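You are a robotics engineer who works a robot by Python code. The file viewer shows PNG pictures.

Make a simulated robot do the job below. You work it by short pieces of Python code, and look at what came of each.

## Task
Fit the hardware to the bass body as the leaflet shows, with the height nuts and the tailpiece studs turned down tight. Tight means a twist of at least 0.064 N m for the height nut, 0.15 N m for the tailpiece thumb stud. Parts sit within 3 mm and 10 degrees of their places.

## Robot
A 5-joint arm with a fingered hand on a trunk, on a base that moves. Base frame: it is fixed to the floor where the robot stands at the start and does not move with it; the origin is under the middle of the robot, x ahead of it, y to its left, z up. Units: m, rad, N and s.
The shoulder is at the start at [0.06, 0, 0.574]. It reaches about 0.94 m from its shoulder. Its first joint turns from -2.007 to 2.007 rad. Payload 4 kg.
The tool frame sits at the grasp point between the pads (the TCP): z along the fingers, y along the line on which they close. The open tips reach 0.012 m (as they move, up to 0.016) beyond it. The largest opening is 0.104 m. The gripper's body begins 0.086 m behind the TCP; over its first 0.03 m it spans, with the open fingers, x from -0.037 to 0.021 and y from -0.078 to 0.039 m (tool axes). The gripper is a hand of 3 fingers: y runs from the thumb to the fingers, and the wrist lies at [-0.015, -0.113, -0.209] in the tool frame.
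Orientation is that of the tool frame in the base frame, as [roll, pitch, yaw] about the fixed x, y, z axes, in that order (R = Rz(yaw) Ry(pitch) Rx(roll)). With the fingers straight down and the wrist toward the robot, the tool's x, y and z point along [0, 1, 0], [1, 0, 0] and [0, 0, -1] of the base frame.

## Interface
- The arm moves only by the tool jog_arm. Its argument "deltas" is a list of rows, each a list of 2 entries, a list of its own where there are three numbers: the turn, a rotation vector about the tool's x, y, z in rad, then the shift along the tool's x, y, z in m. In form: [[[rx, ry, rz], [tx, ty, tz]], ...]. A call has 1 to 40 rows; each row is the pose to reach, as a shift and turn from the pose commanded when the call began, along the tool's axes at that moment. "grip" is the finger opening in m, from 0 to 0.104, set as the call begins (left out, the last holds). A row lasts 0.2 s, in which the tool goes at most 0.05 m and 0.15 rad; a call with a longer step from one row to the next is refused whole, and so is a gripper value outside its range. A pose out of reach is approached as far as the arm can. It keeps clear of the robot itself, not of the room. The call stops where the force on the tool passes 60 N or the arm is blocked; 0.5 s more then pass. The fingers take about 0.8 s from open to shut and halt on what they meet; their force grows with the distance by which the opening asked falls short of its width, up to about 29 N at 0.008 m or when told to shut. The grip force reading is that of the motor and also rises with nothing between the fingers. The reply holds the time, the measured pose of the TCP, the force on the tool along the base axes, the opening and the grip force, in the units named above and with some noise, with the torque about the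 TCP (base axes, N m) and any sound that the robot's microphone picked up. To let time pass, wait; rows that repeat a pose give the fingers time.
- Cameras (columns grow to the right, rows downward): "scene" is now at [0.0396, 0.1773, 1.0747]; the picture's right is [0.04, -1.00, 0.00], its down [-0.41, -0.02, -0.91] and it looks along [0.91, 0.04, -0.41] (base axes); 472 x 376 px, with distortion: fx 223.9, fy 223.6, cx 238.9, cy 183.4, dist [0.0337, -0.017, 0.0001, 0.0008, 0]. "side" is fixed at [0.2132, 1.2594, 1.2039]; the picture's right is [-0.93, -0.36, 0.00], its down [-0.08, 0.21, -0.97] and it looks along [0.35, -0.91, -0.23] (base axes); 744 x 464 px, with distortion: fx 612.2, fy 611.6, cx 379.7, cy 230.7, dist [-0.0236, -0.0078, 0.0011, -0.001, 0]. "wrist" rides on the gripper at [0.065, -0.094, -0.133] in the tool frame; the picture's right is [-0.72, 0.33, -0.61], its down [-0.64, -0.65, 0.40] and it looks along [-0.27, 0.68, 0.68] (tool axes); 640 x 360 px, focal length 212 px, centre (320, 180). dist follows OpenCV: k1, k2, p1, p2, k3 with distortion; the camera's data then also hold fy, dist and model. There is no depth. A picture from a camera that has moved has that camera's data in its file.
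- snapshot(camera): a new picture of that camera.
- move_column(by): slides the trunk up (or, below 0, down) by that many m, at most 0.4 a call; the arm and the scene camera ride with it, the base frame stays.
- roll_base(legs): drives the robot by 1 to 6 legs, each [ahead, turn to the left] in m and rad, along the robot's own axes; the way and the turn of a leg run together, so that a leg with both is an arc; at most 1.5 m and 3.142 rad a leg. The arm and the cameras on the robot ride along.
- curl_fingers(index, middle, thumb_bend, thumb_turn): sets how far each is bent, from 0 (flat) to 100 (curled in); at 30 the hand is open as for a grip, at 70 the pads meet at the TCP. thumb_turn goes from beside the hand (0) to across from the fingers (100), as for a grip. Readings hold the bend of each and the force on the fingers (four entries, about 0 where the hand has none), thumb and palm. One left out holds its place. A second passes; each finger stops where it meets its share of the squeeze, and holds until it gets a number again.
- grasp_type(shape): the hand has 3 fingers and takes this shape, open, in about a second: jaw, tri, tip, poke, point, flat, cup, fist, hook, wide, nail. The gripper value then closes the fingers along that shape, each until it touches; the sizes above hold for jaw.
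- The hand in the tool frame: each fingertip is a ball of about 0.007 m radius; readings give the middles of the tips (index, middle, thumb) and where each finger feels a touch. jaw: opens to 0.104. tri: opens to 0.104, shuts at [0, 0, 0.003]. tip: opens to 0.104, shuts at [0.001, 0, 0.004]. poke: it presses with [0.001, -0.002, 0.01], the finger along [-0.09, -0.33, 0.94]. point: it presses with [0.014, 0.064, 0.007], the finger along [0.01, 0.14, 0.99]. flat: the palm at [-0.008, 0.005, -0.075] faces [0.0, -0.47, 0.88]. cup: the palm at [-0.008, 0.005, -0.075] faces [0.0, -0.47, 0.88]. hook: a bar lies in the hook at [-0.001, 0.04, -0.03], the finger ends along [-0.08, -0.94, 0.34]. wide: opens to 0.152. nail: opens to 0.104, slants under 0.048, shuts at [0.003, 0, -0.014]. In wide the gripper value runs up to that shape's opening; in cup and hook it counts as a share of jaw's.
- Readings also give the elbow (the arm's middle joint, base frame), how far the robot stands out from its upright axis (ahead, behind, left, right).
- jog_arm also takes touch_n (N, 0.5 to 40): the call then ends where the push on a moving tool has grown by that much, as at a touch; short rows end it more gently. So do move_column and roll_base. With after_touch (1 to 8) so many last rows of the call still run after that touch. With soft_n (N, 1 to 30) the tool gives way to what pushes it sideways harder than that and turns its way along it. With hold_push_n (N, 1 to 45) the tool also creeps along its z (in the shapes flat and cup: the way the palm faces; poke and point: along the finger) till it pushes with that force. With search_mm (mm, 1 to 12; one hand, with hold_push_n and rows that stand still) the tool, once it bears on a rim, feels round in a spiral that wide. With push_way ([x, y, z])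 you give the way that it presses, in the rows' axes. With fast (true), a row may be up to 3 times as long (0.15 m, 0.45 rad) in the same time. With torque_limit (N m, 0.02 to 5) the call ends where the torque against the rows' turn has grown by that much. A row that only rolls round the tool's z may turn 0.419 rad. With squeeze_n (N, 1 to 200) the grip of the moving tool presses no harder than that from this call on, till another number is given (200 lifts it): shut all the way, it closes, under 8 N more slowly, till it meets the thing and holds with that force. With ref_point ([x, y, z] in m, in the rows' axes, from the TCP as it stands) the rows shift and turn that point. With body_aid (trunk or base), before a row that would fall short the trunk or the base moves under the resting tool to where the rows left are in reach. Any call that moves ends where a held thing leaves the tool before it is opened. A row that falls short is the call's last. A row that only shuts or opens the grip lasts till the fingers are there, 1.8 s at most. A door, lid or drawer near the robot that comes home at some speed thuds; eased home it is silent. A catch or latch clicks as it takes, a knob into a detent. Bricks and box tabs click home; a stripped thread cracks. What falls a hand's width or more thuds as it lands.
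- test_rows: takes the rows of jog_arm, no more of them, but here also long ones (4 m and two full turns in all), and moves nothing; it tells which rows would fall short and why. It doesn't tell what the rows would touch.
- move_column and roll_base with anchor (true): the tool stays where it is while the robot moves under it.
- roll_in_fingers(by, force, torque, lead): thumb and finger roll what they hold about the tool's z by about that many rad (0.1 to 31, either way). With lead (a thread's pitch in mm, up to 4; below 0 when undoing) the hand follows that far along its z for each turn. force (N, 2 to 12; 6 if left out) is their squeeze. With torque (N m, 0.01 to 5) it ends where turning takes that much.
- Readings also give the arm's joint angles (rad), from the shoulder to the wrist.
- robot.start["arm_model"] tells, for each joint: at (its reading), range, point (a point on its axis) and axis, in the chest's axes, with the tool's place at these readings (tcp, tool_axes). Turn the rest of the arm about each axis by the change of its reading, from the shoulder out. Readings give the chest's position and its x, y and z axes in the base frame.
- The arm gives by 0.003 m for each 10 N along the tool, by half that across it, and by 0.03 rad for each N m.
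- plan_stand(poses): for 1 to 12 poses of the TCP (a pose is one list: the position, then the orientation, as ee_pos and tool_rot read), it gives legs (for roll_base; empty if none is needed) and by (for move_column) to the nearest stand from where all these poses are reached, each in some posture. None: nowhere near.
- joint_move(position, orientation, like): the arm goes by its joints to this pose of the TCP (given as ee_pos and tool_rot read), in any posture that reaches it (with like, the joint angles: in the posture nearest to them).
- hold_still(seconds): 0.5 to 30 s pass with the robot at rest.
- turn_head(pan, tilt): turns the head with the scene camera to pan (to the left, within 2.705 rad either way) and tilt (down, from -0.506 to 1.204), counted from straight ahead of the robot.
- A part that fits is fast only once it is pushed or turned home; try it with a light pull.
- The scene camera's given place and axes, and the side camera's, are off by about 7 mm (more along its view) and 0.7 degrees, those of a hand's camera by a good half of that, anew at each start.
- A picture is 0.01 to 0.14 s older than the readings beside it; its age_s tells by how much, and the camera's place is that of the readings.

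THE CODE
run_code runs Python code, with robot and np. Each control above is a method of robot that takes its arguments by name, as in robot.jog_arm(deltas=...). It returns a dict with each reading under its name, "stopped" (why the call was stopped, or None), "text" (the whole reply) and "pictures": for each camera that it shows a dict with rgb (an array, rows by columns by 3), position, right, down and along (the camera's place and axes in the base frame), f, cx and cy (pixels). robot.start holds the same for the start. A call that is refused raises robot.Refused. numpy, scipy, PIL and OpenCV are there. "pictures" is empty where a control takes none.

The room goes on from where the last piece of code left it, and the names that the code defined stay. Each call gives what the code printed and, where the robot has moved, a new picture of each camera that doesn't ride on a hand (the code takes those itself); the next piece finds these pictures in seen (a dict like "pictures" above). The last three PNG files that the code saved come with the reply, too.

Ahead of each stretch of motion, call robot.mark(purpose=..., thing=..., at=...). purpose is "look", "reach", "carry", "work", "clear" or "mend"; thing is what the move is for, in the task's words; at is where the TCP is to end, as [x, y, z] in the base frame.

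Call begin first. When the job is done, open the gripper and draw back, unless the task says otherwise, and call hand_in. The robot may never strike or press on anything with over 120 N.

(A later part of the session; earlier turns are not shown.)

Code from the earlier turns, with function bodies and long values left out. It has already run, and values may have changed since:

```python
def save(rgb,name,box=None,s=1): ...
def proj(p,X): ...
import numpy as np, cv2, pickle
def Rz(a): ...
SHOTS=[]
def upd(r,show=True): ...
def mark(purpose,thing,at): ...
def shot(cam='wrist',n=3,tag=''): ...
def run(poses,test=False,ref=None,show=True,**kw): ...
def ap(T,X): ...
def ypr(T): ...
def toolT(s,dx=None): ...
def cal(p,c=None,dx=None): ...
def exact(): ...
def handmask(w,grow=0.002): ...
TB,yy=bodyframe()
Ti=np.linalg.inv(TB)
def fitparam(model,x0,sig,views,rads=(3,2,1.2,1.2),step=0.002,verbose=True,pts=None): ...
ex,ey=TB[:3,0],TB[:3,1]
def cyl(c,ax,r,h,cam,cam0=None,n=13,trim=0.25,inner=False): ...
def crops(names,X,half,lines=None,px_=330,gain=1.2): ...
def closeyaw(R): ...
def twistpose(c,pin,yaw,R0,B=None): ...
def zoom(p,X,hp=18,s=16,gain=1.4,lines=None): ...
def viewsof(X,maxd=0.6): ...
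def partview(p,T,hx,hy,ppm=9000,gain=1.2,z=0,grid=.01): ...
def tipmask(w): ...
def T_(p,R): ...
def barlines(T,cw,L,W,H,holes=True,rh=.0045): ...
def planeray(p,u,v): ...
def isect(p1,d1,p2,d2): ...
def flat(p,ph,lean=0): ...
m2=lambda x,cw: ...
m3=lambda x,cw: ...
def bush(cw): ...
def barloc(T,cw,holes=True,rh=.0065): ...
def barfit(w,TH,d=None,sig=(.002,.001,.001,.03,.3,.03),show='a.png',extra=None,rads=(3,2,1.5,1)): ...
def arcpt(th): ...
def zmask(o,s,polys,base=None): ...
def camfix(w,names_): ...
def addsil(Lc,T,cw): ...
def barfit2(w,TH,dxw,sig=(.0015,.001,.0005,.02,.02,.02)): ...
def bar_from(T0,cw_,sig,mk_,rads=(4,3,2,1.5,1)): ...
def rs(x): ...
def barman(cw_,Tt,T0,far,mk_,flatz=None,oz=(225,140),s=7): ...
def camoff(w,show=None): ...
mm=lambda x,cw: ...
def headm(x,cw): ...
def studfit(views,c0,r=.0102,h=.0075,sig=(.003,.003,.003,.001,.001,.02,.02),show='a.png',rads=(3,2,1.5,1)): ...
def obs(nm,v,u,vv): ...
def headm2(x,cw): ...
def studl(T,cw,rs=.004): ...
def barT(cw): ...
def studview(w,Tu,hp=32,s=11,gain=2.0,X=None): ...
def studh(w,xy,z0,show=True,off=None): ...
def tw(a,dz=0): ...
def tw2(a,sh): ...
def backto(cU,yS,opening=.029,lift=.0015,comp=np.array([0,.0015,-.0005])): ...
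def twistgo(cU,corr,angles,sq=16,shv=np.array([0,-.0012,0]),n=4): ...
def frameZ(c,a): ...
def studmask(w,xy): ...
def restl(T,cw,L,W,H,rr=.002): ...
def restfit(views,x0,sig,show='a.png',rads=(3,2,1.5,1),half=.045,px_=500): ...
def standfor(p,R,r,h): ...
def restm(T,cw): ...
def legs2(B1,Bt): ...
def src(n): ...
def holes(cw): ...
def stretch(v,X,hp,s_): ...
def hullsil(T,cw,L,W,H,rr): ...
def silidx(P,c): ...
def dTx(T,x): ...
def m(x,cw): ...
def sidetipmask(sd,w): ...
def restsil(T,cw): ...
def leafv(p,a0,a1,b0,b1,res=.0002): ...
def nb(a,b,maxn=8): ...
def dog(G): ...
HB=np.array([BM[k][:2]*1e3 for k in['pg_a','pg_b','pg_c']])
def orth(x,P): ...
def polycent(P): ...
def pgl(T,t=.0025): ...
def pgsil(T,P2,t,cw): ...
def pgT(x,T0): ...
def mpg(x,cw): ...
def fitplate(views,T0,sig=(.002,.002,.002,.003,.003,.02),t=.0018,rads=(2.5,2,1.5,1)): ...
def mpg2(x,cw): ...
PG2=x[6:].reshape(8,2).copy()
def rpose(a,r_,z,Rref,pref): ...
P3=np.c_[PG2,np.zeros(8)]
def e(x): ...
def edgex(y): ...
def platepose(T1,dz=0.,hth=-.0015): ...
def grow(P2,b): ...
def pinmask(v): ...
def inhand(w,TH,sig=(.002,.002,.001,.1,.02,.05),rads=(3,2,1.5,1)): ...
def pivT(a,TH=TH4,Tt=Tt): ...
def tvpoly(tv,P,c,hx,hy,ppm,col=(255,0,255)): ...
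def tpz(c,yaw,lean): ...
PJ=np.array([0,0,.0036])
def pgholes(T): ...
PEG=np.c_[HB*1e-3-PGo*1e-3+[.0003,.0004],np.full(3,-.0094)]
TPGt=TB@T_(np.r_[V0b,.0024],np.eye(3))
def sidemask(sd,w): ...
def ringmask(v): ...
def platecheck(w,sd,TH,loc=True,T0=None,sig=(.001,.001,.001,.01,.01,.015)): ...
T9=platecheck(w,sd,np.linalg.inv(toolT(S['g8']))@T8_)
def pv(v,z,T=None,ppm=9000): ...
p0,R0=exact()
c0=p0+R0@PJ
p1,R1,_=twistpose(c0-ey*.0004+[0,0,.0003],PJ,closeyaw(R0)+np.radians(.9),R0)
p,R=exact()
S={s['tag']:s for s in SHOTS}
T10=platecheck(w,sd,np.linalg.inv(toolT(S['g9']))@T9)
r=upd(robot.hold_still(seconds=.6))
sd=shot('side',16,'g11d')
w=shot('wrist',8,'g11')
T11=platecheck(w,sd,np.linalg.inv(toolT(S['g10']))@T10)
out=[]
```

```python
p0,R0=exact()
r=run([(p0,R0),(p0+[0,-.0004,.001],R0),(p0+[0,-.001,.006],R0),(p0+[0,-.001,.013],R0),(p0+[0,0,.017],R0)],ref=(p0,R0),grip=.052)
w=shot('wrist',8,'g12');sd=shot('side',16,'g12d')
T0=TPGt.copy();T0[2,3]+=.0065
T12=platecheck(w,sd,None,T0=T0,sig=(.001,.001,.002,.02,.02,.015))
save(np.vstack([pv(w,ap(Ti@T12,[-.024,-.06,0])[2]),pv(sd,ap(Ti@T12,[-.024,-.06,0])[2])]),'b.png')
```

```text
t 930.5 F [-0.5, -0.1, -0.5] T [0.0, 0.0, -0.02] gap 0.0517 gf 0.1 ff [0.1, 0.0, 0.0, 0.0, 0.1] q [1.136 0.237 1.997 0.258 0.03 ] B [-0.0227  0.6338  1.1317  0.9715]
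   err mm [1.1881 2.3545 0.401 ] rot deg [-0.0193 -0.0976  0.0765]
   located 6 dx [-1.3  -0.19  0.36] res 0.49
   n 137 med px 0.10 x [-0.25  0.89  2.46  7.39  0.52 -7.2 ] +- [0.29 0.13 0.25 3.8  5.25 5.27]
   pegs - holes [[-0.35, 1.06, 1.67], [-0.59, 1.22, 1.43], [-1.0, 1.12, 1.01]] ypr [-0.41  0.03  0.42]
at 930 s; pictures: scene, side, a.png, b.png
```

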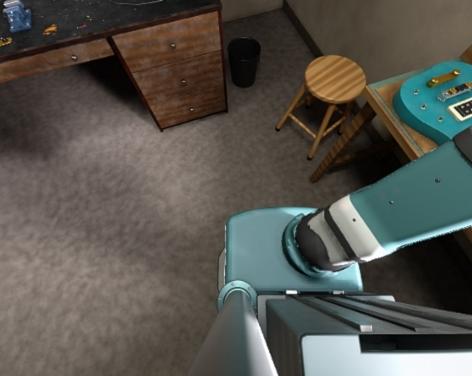

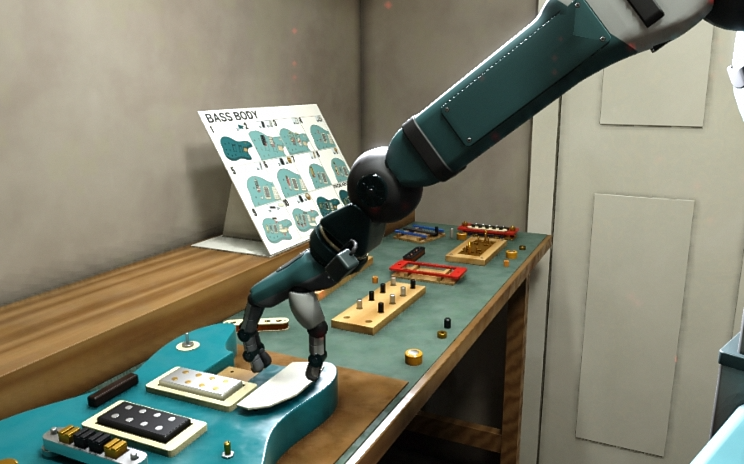

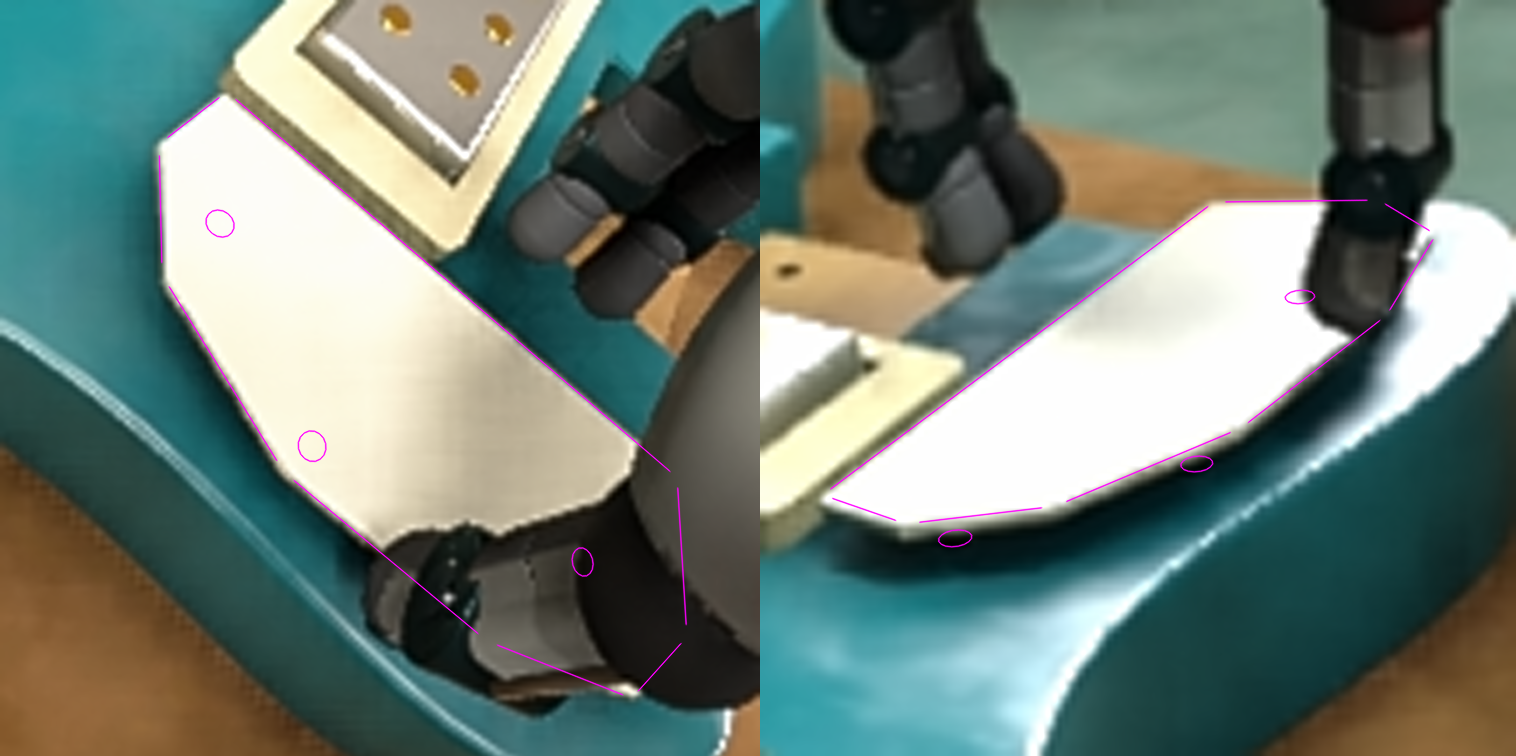

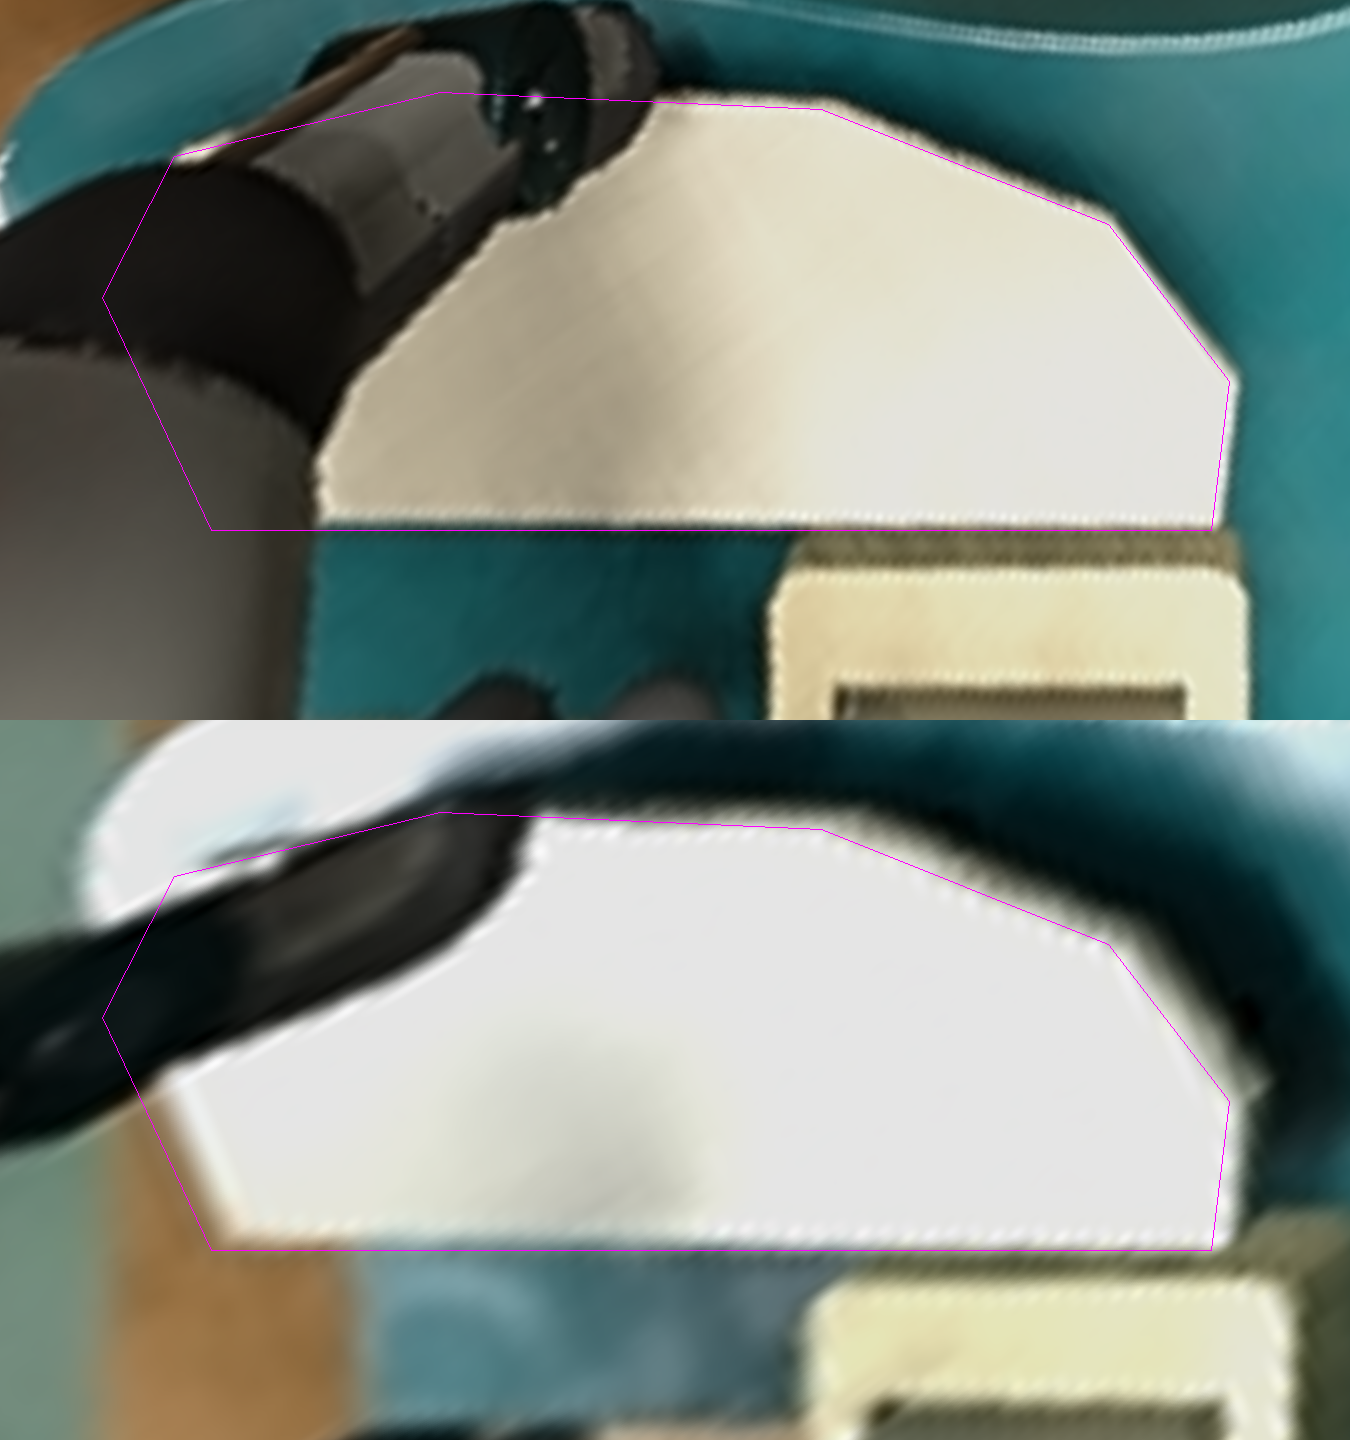

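```python
p0,R0=exact()
cpress=ap(TB,[-.0895,-.121,0]);d_=(cpress-p0)*[1,1,0]+[.0012,0,0];print(d_*1e3)
mark('work','pickguard',np.r_[cpress[:2],.880])
zs=[0,.001,.004,.007,.009,.011,.013,.0155,.018,.0205]
r=run([(p0+d_*min(1,(k+1)/3)-[0,0,z],R0) for k,z in enumerate(zs)],ref=(p0,R0),grip=0,squeeze_n=15,touch_n=14)
p,R=exact();print((p-p0)*1e3,r['stopped'],r['touch'])
w=shot('wrist',8,'g13');sd=shot('side',12,'g13d')
T0=T12.copy();T0[2,3]-=max(0,.8873-p[2]-.0005);print(p)
T13=platecheck(w,sd,None,T0=T0,sig=(.001,.001,.002,.03,.03,.015))
```

```text
[-0.1494  7.2616  0.    ]
t 933.4 F [0.9, 0.5, 0.3] T [0.02, -0.03, 0.03] gap 0.0 gf 15.3 ff [0.0, 0.1, 0.0, 0.1, 0.1] q [1.124 0.265 2.007 0.227 0.04 ] B [-0.0225  0.6338  1.1316  0.9714]
   >> heard: snap | stopped in row 10: the force on the tool changed by as much as was asked; the commanded pose now lies on the row's line, as far along as the tool got
   err mm [ 0.7136 -0.1831  6.8558] rot deg [0.4472 0.276  0.1178]
Traceback (most recent call last):
  File "code367", line 7, in <module>
    p,R=exact();print((p-p0)*1e3,r['stopped'],r['touch'])
                                              ~^^^^^^^^^
KeyError: 'touch'
at 933 s; pictures: scene, side
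```

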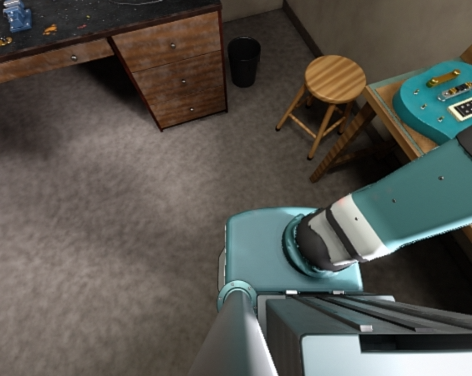

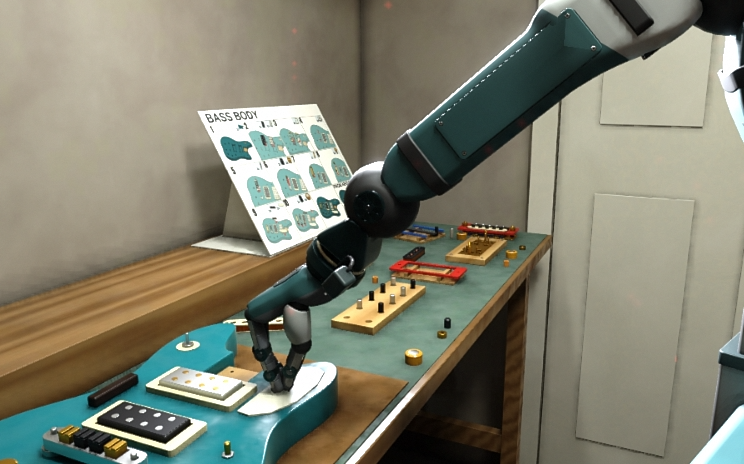

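```python
p,R=exact();print(p,(p-p0)*1e3)
CMD=(p0+d_-[0,0,-(p-p0)[2]],R0)
w=shot('wrist',8,'g13');sd=shot('side',12,'g13d')
T0=T12.copy();T0[2,3]-=.0065
T13=platecheck(w,sd,None,T0=T0,sig=(.001,.001,.002,.03,.03,.015))
print('top over the body plane',(ap(Ti@T13,P3)[:,2]*1e3).round(1))
save(np.hstack([np.asarray(zoom(v,ap(T13,[-.025,-.05,0]),hp,s_,1.)[0])[:756] for v,hp,s_ in[(w,76,5),(sd,54,7)]]),'b.png')
```

```text
[0.5372 0.7083 0.8798] [  0.3403   7.6078 -14.9823]
   located 6 dx [-0.51  0.13  0.29] res 1.19
   n 179 med px 0.13 x [-0.72  0.42 -0.4  -6.2  -4.16  3.65] +- [0.22 0.12 0.22 3.04 4.49 3.06]
   pegs - holes [[-0.98, 1.37, -5.2], [-1.1, 1.45, -5.32], [-1.3, 1.4, -5.34]] ypr [-0.2  -0.21  0.07]
top over the body plane [4.5 4.3 4.2 4.2 4.2 4.2 4.3 4.4]
at 933 s; pictures: a.png, b.png
```

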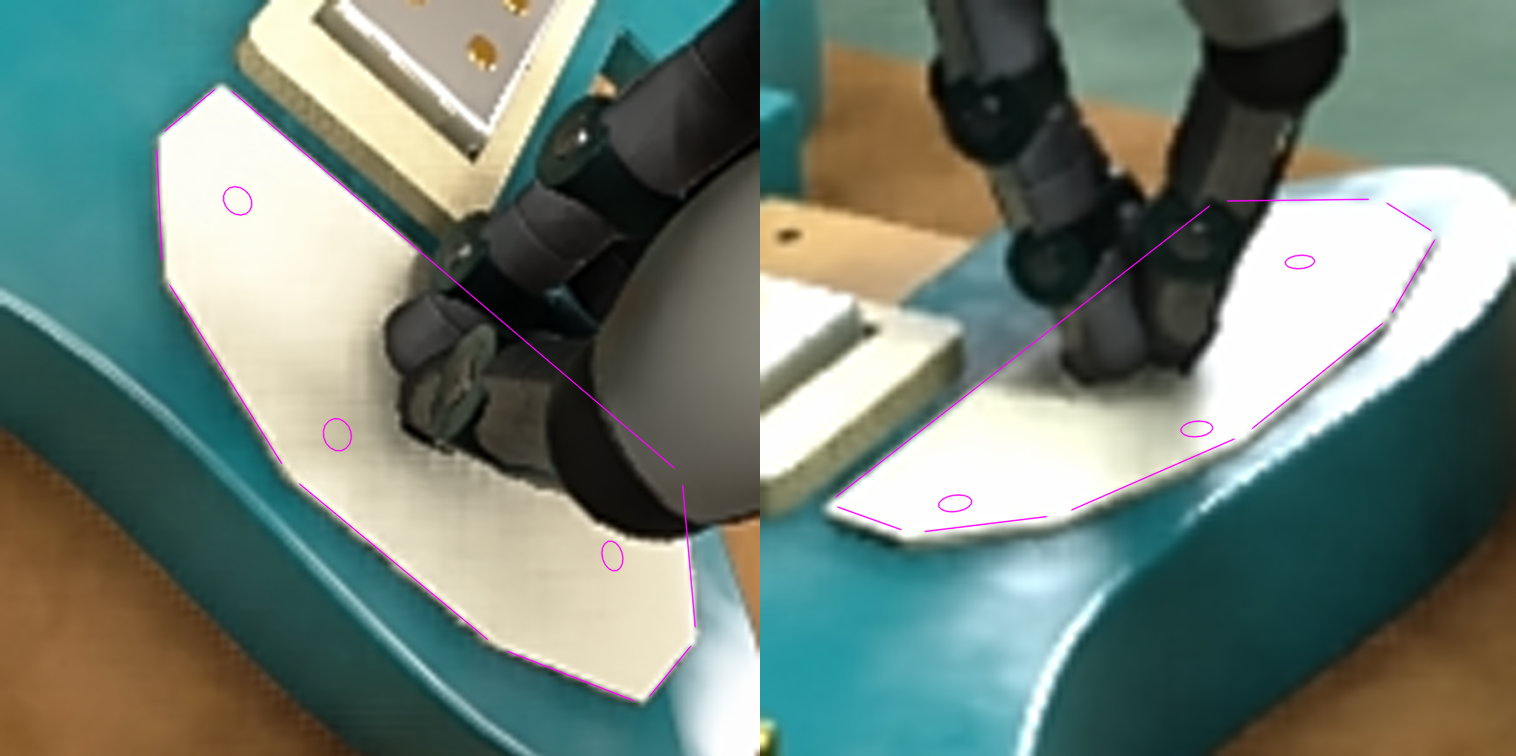

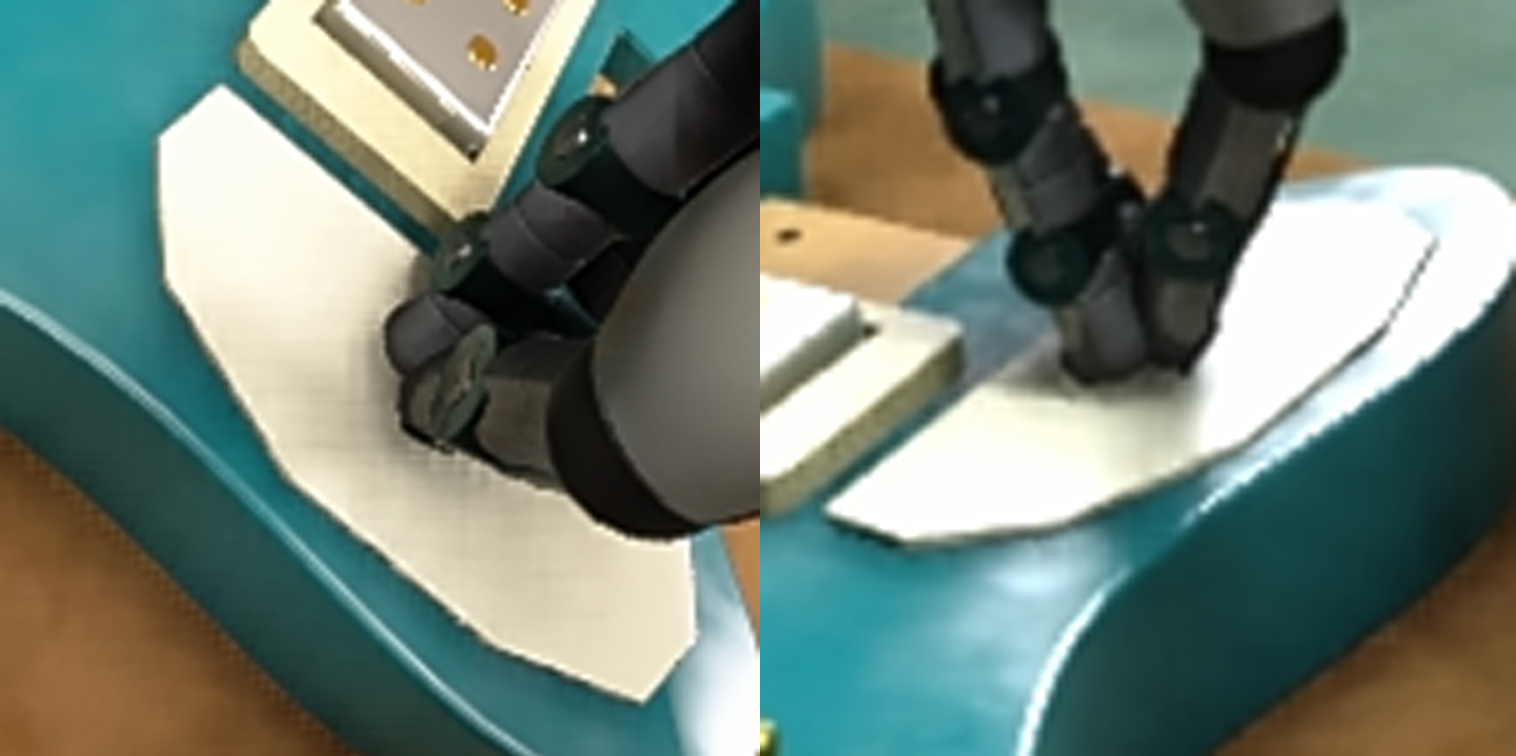

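```python
sd=S['clean9'];save(sd['rgb'],'a.png',box=(380,205,560,375),s=7)
for X_ in([.437,.357,.83],[.45,.495,.83],[.405,-.087,.83],[.55,-.215,.83],[.66,-.25,.83]):
    print(X_,[(float(v[0]),v[2],v[1]) for v in viewsof(np.array(X_),.6)[:8]])
```

```text
[0.437, 0.357, 0.83] [(0.39, 'ra2', 64), (0.46, 'ra1', 62), (0.62, 'ra3', 65)]
[0.45, 0.495, 0.83] [(0.41, 'g3', 292), (0.42, 'g2', 290), (0.56, 'g1', 288), (1.13, 'n2d', 114)]
[0.405, -0.087, 0.83] [(0.86, 'br2', 137), (0.87, 'br4', 141), (0.87, 'br5', 142), (0.87, 'br6', 143), (0.88, 'br3', 138), (0.88, 'br3b', 139), (0.88, 'br4', 140), (0.89, 'br7', 144)]
[0.55, -0.215, 0.83] [(1.08, 'gC4', 204), (1.11, 'gC3', 203), (1.18, 'gC2', 202), (1.34, 'sd3', 158), (1.38, 'sd2', 157), (1.46, 'br2', 137), (1.46, 'br3', 138), (1.46, 'br3b', 139)]
[0.66, -0.25, 0.83] [(0.6, 't4', 216), (0.61, 't3', 215), (0.68, 't2', 214), (0.73, 't5', 217), (0.94, 't1', 212), (1.32, 'gC3', 203), (1.39, 'gC2', 202), (1.42, 'sd3', 158)]
at 933 s; pictures: a.png
```

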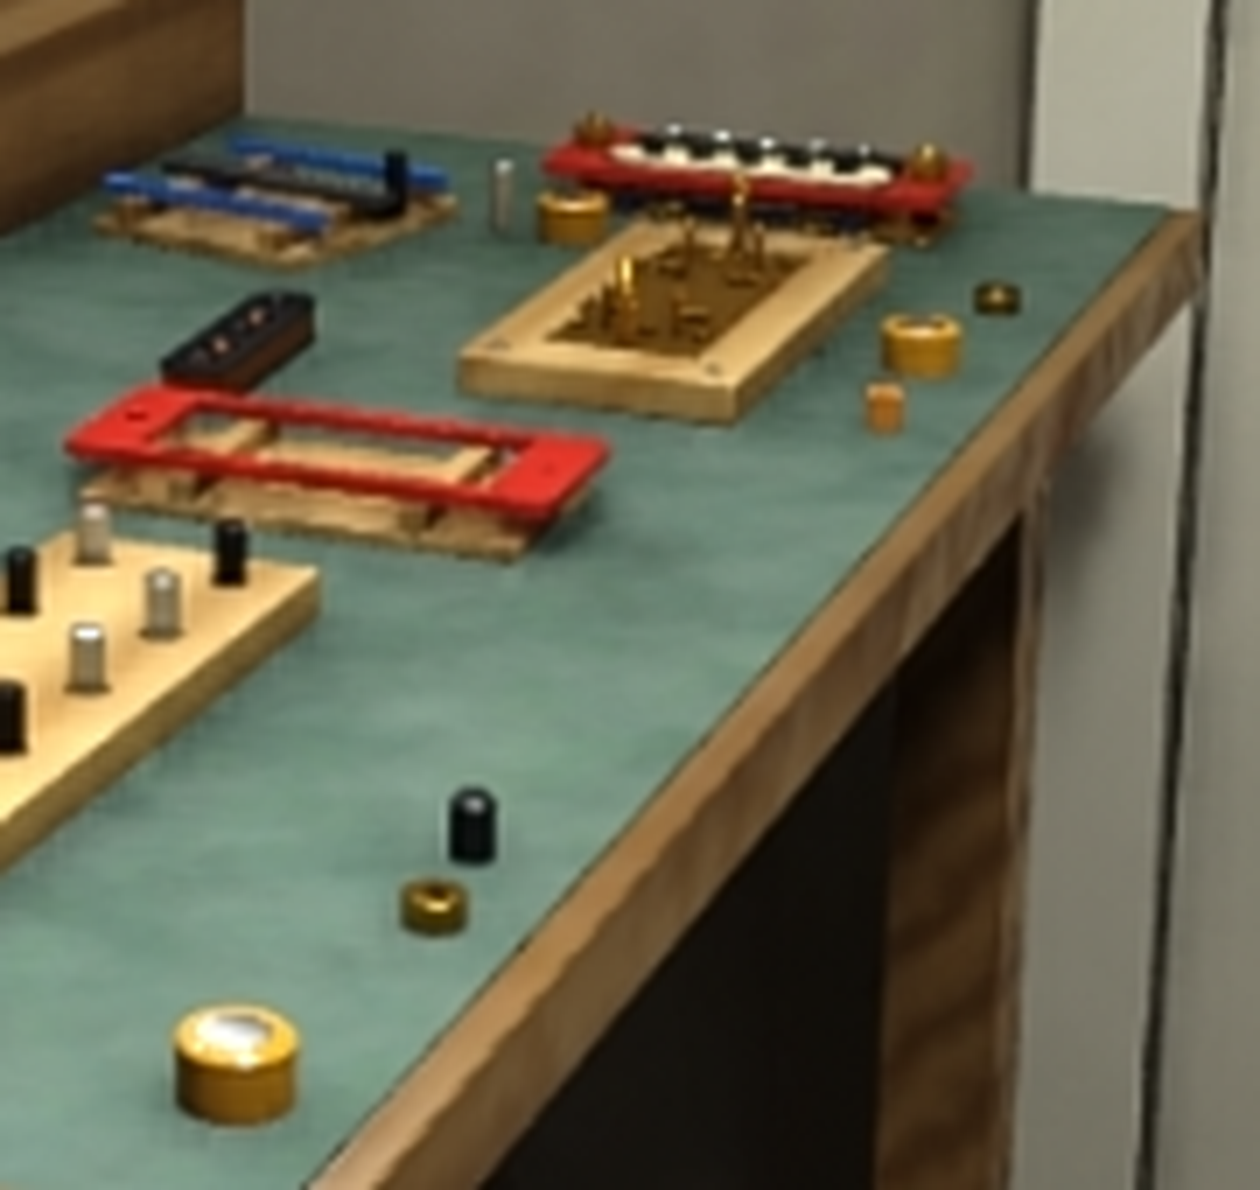

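```python
S={s['tag']:s for s in SHOTS}
def cylfit(tags,c,r,h,sig=(.003,.003,.0005,.002,.003),rads=(3,2,1.5,1),show=None,half=.018,gain=1.3,ax=np.array([0,0,1.])):
    """c: middle of the foot"""
    vs_=[S[t] if isinstance(t,str) else t for t in tags]
    f=lambda x,cw:cyl(x[:3]+ax*x[4],ax,x[3],x[4],cw)
    V=[(cal(v),tipmask(v)|handmask(v) if v['cam']=='wrist' else None,1 if v['cam']=='wrist' else .7) for v in vs_]
    x=fitparam(f,np.r_[c,r,h],list(sig),V,rads=rads,step=.0008)
    im=crops(vs_,x[:3]+ax*x[4]/2,half,lambda cw:f(x,cw),px_=360,gain=gain)
    if show: save(im,show)
    return x,np.asarray(im)
xt,i1=cylfit(['ra2','ra1','ra3','clean9'],[.437,.357,.8203],.005,.015)
xk,i2=cylfit(['g1','g2','g3','clean9'],[.45,.495,.8203],.012,.015,half=.024)
save(np.vstack([i1,i2]),'a.png')
for nm,X_ in[('sw',ap(TB,[.1,-.18,.012])),('p1',ap(TB,[-.107,.110,.01])),('p2',ap(TB,[-.122,.056,.01])),('p3',ap(TB,[-.106,.0015,.01]))]:
    print(nm,X_.round(3),[(float(v[0]),v[2]) for v in viewsof(X_,.6) if v[1]>120][:14])
```

```text
n 283 med px 0.17 x [438.58 355.   820.65   5.38  13.7 ] +- [0.09 0.03 0.17 0.02 0.14]
   n 350 med px 0.21 x [451.45 493.49 819.53  12.01  14.83] +- [0.03 0.07 0.12 0.03 0.13]
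sw [0.722 0.64  0.876] [(1.05, 'sd6'), (1.06, 'sd5'), (1.08, 'sd8'), (1.09, 'sd4'), (1.11, 'sd7'), (1.13, 'u8'), (1.14, 'u5'), (1.15, 'sa4'), (1.15, 'sa5'), (1.15, 'u4'), (1.16, 'u3'), (1.16, 'u7'), (1.18, 'u2'), (1.18, 'u6')]
p1 [0.529 0.94  0.874] [(0.37, 's1i'), (0.42, 't7'), (0.43, 'pvB6'), (0.44, 'pvB3'), (0.44, 'pvB4'), (0.44, 'pvB5'), (0.45, 'pvB'), (0.46, 's1l'), (0.47, 't9'), (0.49, 't13'), (0.5, 't11'), (0.5, 't12'), (0.51, 't8'), (0.53, 'br11')]
p2 [0.512 0.886 0.874] [(0.25, 't9'), (0.26, 't13'), (0.27, 't12'), (0.28, 't11'), (0.29, 't8'), (0.31, 't10'), (0.35, 't14'), (0.39, 't6'), (0.4, 's2j'), (0.43, 'iB'), (0.46, 'hB'), (0.47, 's2h'), (0.47, 's2i'), (0.48, 's2f')]
p3 [0.525 0.831 0.874] [(0.31, 'iB'), (0.34, 'hB'), (0.36, 'lB'), (0.44, 'iC'), (0.47, 'hC'), (0.52, 'lC'), (0.53, 'n2l'), (0.59, 'g8'), (0.59, 'g9'), (0.59, 'g10'), (0.59, 'g11'), (0.6, 'g7'), (0.61, 'g13'), (0.65, 'g12')]
at 933 s; pictures: a.png
```

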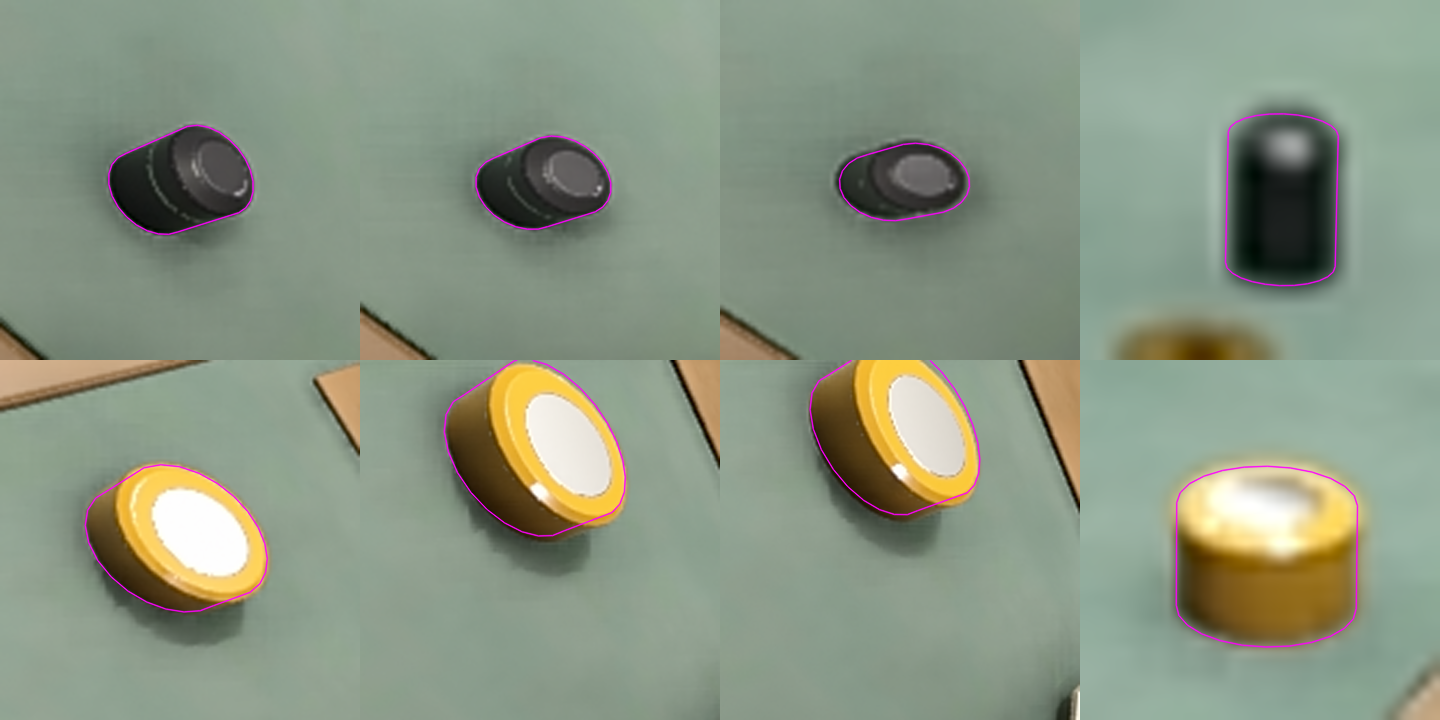

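```python
rows=[]
for X_,tags,half in[(ap(TB,[-.107,.110,.01]),['s1i','t7','pvB','u1b','g6'],.018),(ap(TB,[-.122,.056,.01]),['t13','t6','iB','u1b','g6'],.018),(ap(TB,[-.106,.0015,.01]),['iB','lC','g13','u1b','clean9'],.018),(ap(TB,[.1,-.18,.012]),['sd6','u8','u2','u9','clean9'],.022)]:
    rows.append(np.asarray(crops([S[t] for t in tags],X_,half,None,px_=360,gain=1.3)))
save(np.vstack(rows),'a.png')
```

```text
at 933 s; pictures: a.png
```

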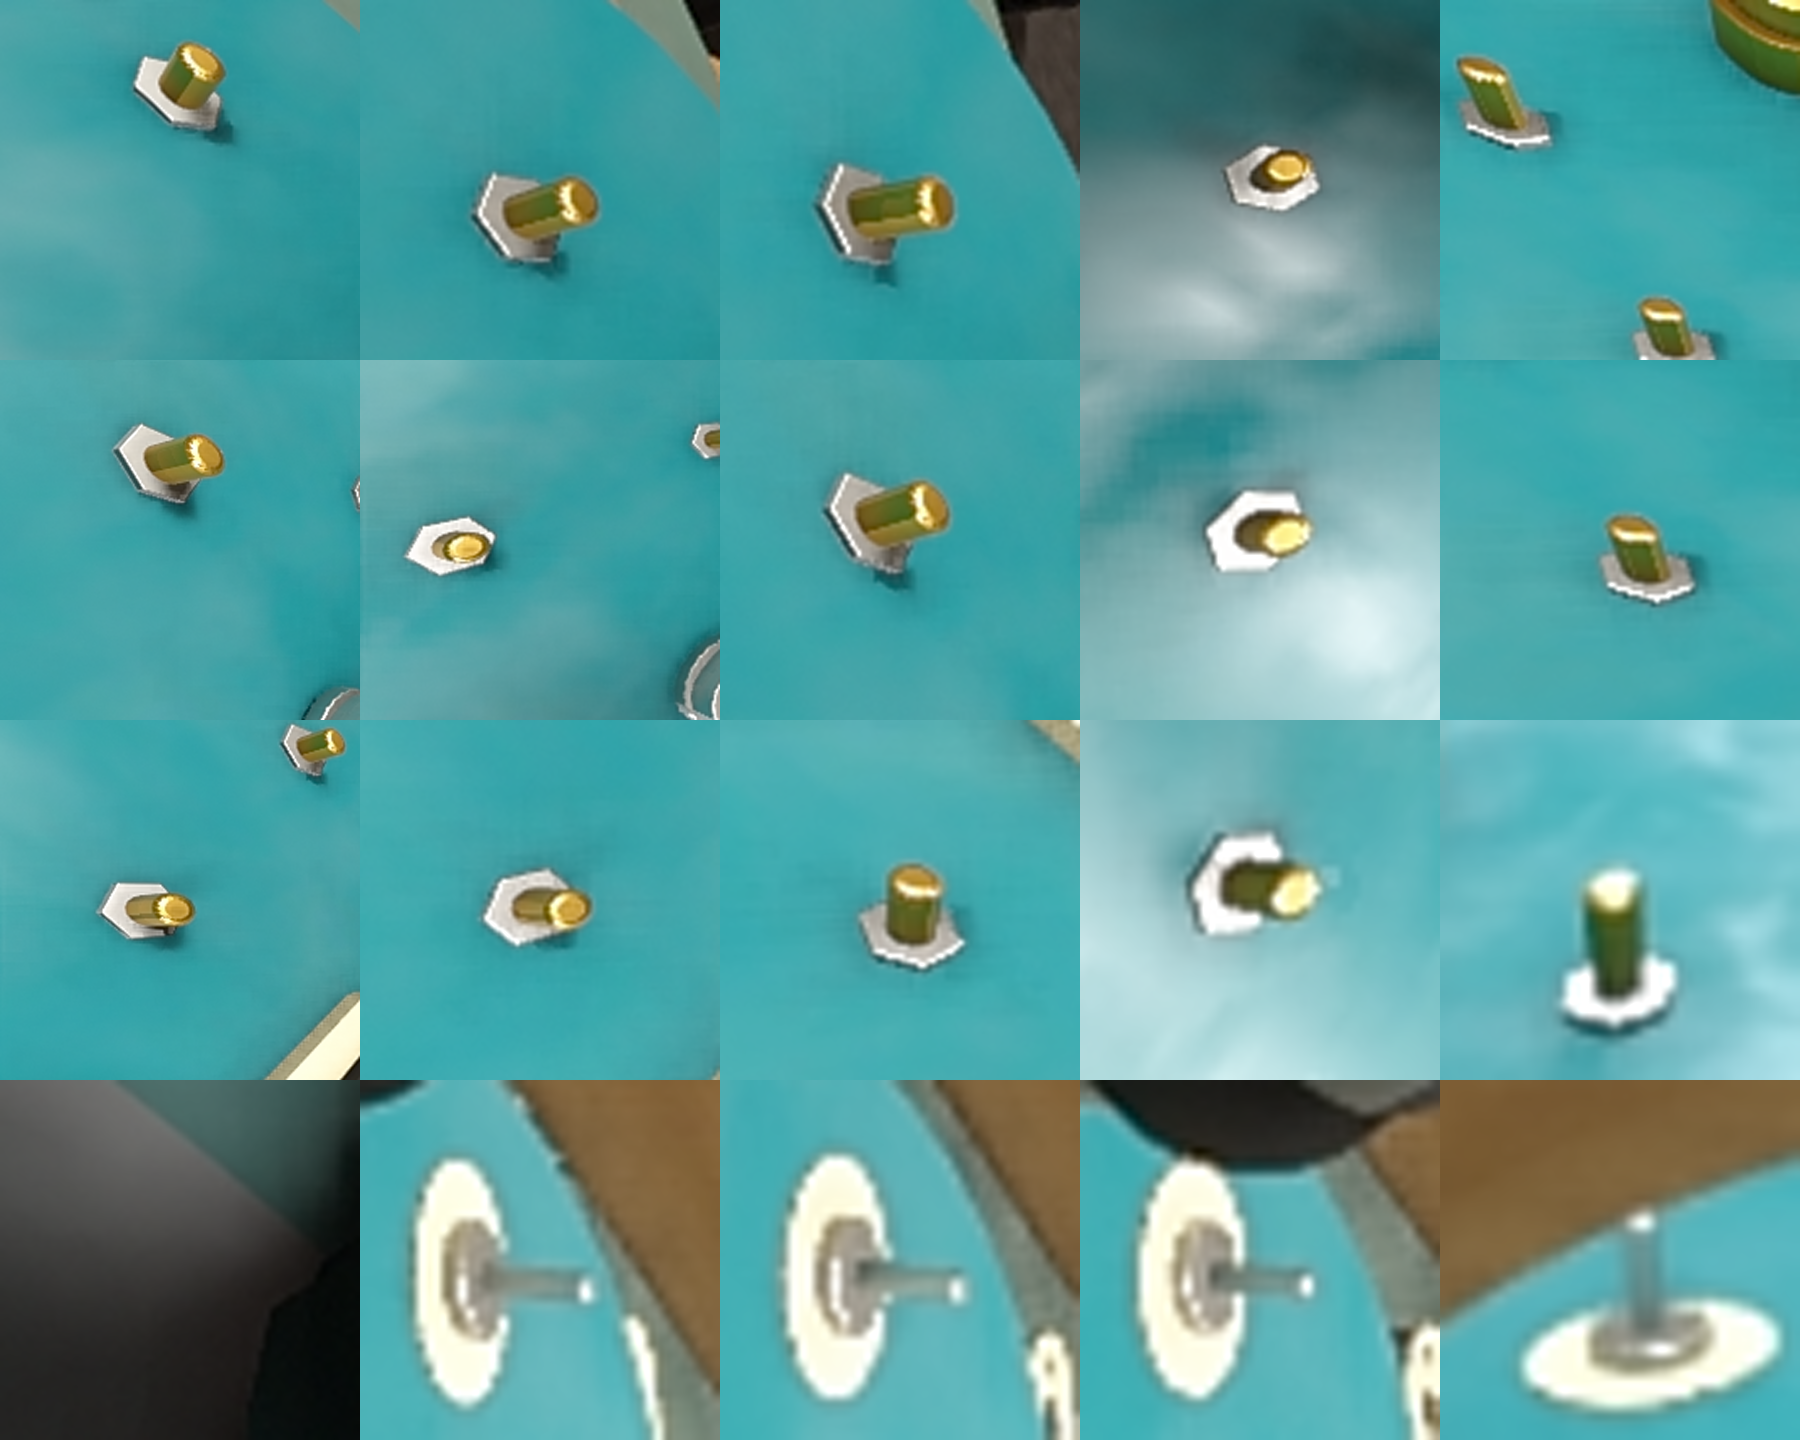

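```python
def shaftm(x,cw,z0=.003):
    c=np.r_[x[:2],TB[2,3]+x[2]];L=cyl(c-[0,0,.0006],np.array([0,0,1.]),x[3],x[2]-z0-.0006,cw);return L
L=shaftm(np.array([.5,.8,.016,.003]),cal(S['g13'])['position']);print([l.shape for l in L],[l[:,2].round(4).min() for l in L])
def shaftfit(tags,c,h,r,z0=.003,half=.016):
    vs_=[S[t] if isinstance(t,str) else t for t in tags]
    V=[(cal(v),tipmask(v)|handmask(v) if v['cam']=='wrist' else None,1 if v['cam']=='wrist' else .7) for v in vs_]
    f=lambda x,cw:shaftm(x,cw,z0)
    x=fitparam(f,np.r_[c[:2],h,r],[.002,.002,.003,.0005],V,rads=(3,2,1.5,1),step=.0006)
    print('   body',(ap(Ti,np.r_[x[:2],TB[2,3]+x[2]])*1e3).round(1))
    return x,np.asarray(crops(vs_,np.r_[x[:2],TB[2,3]+.01],half,lambda cw:f(x,cw),px_=300,gain=1.3))
rows=[];POT=[]
for c_,tags in[([-.107,.110],['s1i','t7','pvB','t13','u1b','g6']),([-.122,.056],['t13','t6','iB','s2j','u1b','g6']),([-.106,.0015],['iB','lC','g13','g6','u1b','clean9'])]:
    x,im=shaftfit(tags,ap(TB,np.r_[c_,0]),.016,.003);rows.append(im);POT.append(x)
xs_,im=shaftfit(['u8','u2','u9','u3','u6','clean9'],ap(TB,[.1,-.18,0]),.021,.002,z0=.0055,half=.02);rows.append(im)
save(np.vstack(rows),'a.png')
```

```text
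[(13, 3), (13, 3), (2, 3), (2, 3)] [np.float64(0.8797), np.float64(0.8673), np.float64(0.8673), np.float64(0.8673)]
   n 202 med px 0.39 x [529.74 938.78  14.29   2.95] +- [0.03 0.04 0.12 0.02]
   body [-106.6  109.2   14.3]
   n 205 med px 0.37 x [511.91 886.83  13.56   3.67] +- [0.02 0.03 0.12 0.02]
   body [-121.9   56.5   13.6]
   n 319 med px 0.26 x [527.   831.45  13.42   2.95] +- [0.03 0.03 0.14 0.02]
   body [-104.1    1.9   13.4]
   n 225 med px 0.29 x [721.64 641.06  21.01   0.04] +- [0.21 0.47 3.   0.05]
   body [  99.7 -178.7   21. ]
at 933 s; pictures: a.png
```

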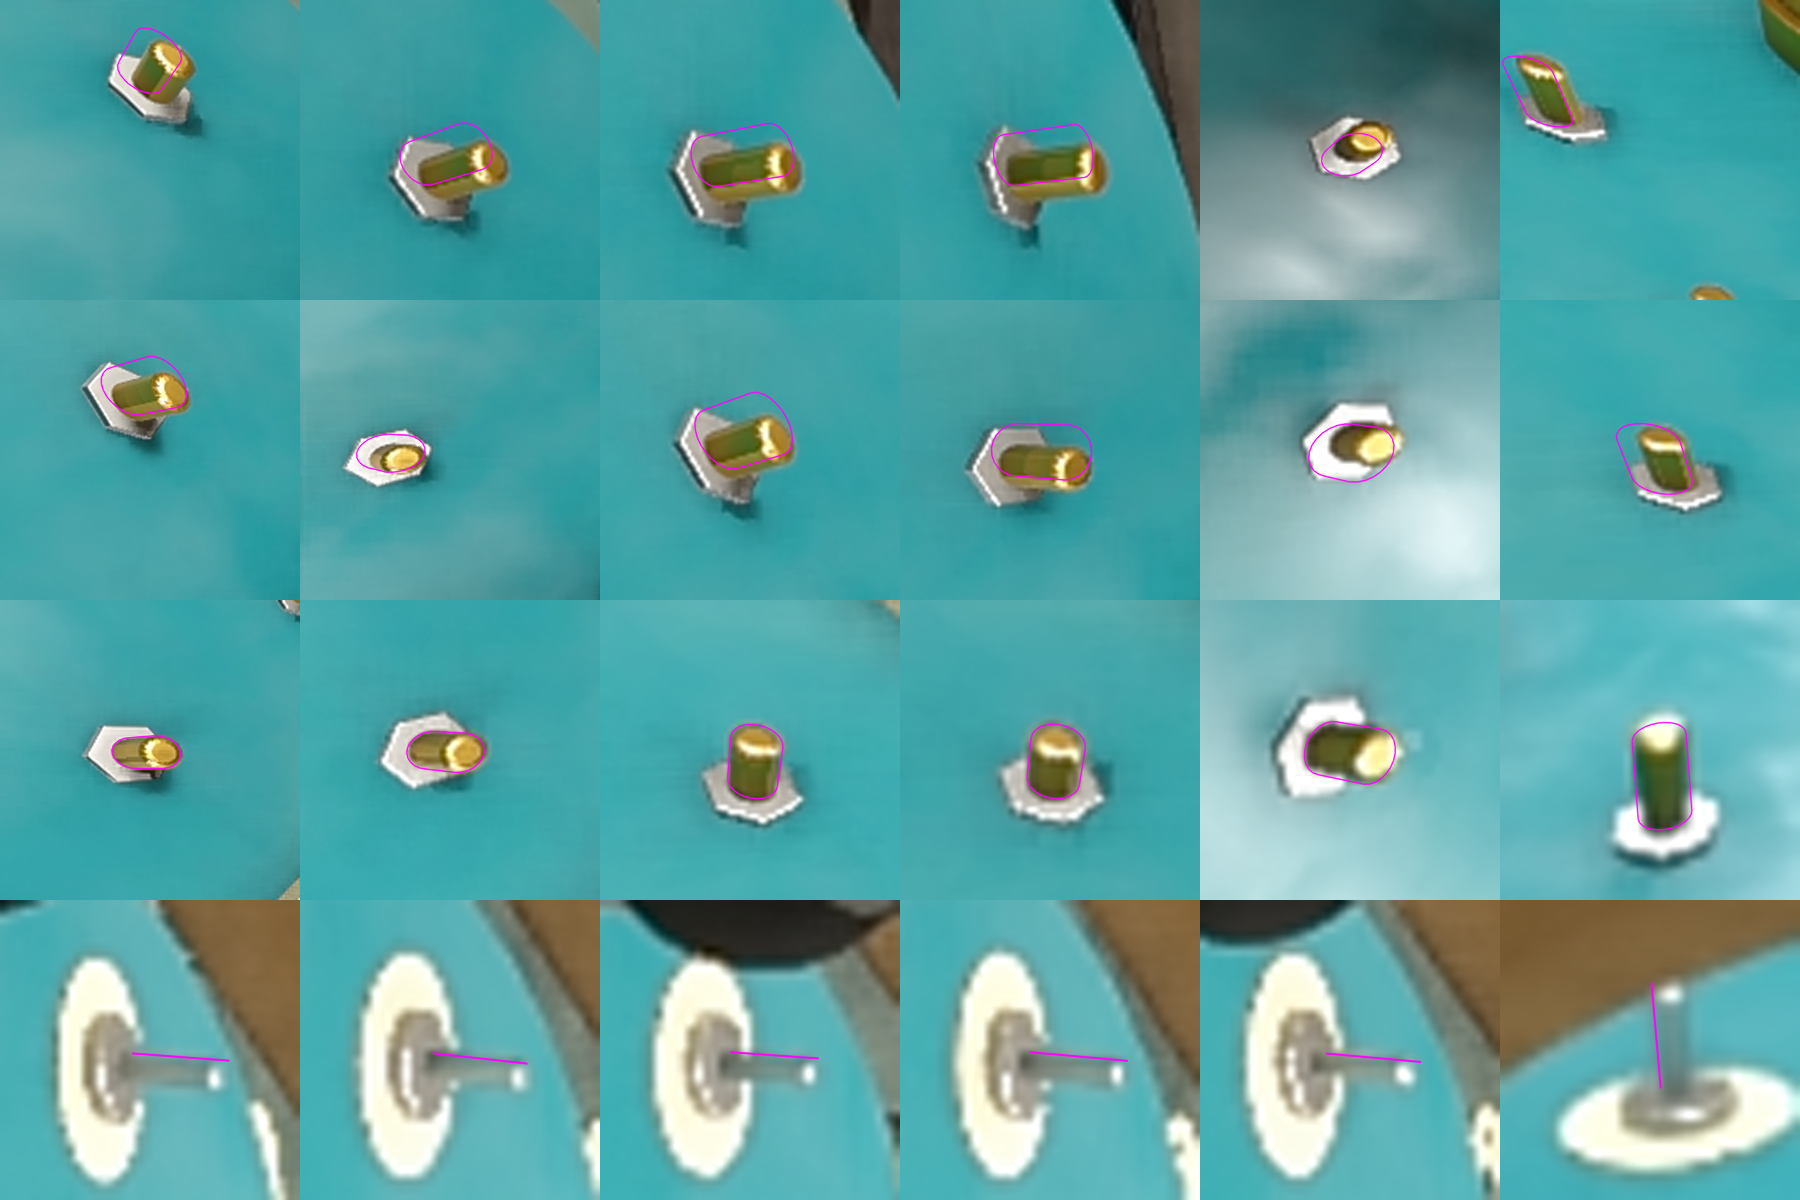

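```python
def shaftfit(tags,c,h,r,z0=.003,half=.016,rads=(2,1.5,1)):
    vs_=[S[t] if isinstance(t,str) else t for t in tags]
    V=[(cal(v),tipmask(v)|handmask(v) if v['cam']=='wrist' else None,1 if v['cam']=='wrist' else .7) for v in vs_]
    f=lambda x,cw:shaftm(x,cw,z0)
    x=fitparam(f,np.r_[c[:2],h,r],[.002,.002,.001,.00002],V,rads=rads,step=.0006)
    print('   body',(ap(Ti,np.r_[x[:2],TB[2,3]+x[2]])*1e3).round(1))
    return x,np.asarray(crops(vs_,np.r_[x[:2],TB[2,3]+.01],half,lambda cw:f(x,cw),px_=300,gain=1.3))
rows=[];POT=[]
for c_,tags in[([-.104,.108],['s1i','t7','pvB','t13','u1b','g6']),([-.120,.056],['t13','t6','iB','s2j','u1b','g6']),([-.104,.002],['iB','lC','g13','g6','u1b','clean9'])]:
    x,im=shaftfit(tags,ap(TB,np.r_[c_,0]),.0136,.003,rads=(3,2,1.5,1));rows.append(im);POT.append(x)
def swm(x,cw):
    c=np.r_[x[:2],TB[2,3]]
    return [c+[0,0,x[2]]+x[3]*np.c_[np.cos(tt2),np.sin(tt2),0*tt2]]
tt2=np.linspace(0,2*np.pi,41)
vs_=[S[t] for t in['u8','u2','u9','u3','u6','clean9']]
V=[(cal(v),tipmask(v)|handmask(v) if v['cam']=='wrist' else None,1 if v['cam']=='wrist' else 2) for v in vs_]
xs_=fitparam(swm,np.r_[ap(TB,[.098,-.18,0])[:2],.0016,.0155],[.003,.003,.0005,.001],V,rads=(3,2,1.5,1),step=.001);print(ap(Ti,np.r_[xs_[:2],TB[2,3]])*1e3)
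rows.append(np.asarray(crops(vs_,np.r_[xs_[:2],TB[2,3]+.01],.02,lambda cw:swm(xs_,cw)+shaftm(np.r_[xs_[:2],.02,.002],cw,.005),px_=300,gain=1.3)))
save(np.vstack(rows),'a.png')
```

```text
n 253 med px 0.38 x [531.86 939.    10.94   2.97] +- [0.02 0.04 0.09 0.01]
   body [-104.5  109.6   10.9]
   n 315 med px 0.27 x [513.56 886.5   13.67   2.98] +- [0.02 0.02 0.07 0.01]
   body [-120.2   56.2   13.7]
   n 315 med px 0.25 x [527.02 831.46  13.3    2.98] +- [0.03 0.03 0.13 0.01]
   body [-104.     1.9   13.3]
   n 342 med px 0.28 x [720.55 639.12   0.6   15.36] +- [0.17 0.25 0.14 0.06]
[  98.7395 -180.6512    0.    ]
at 933 s; pictures: a.png
```

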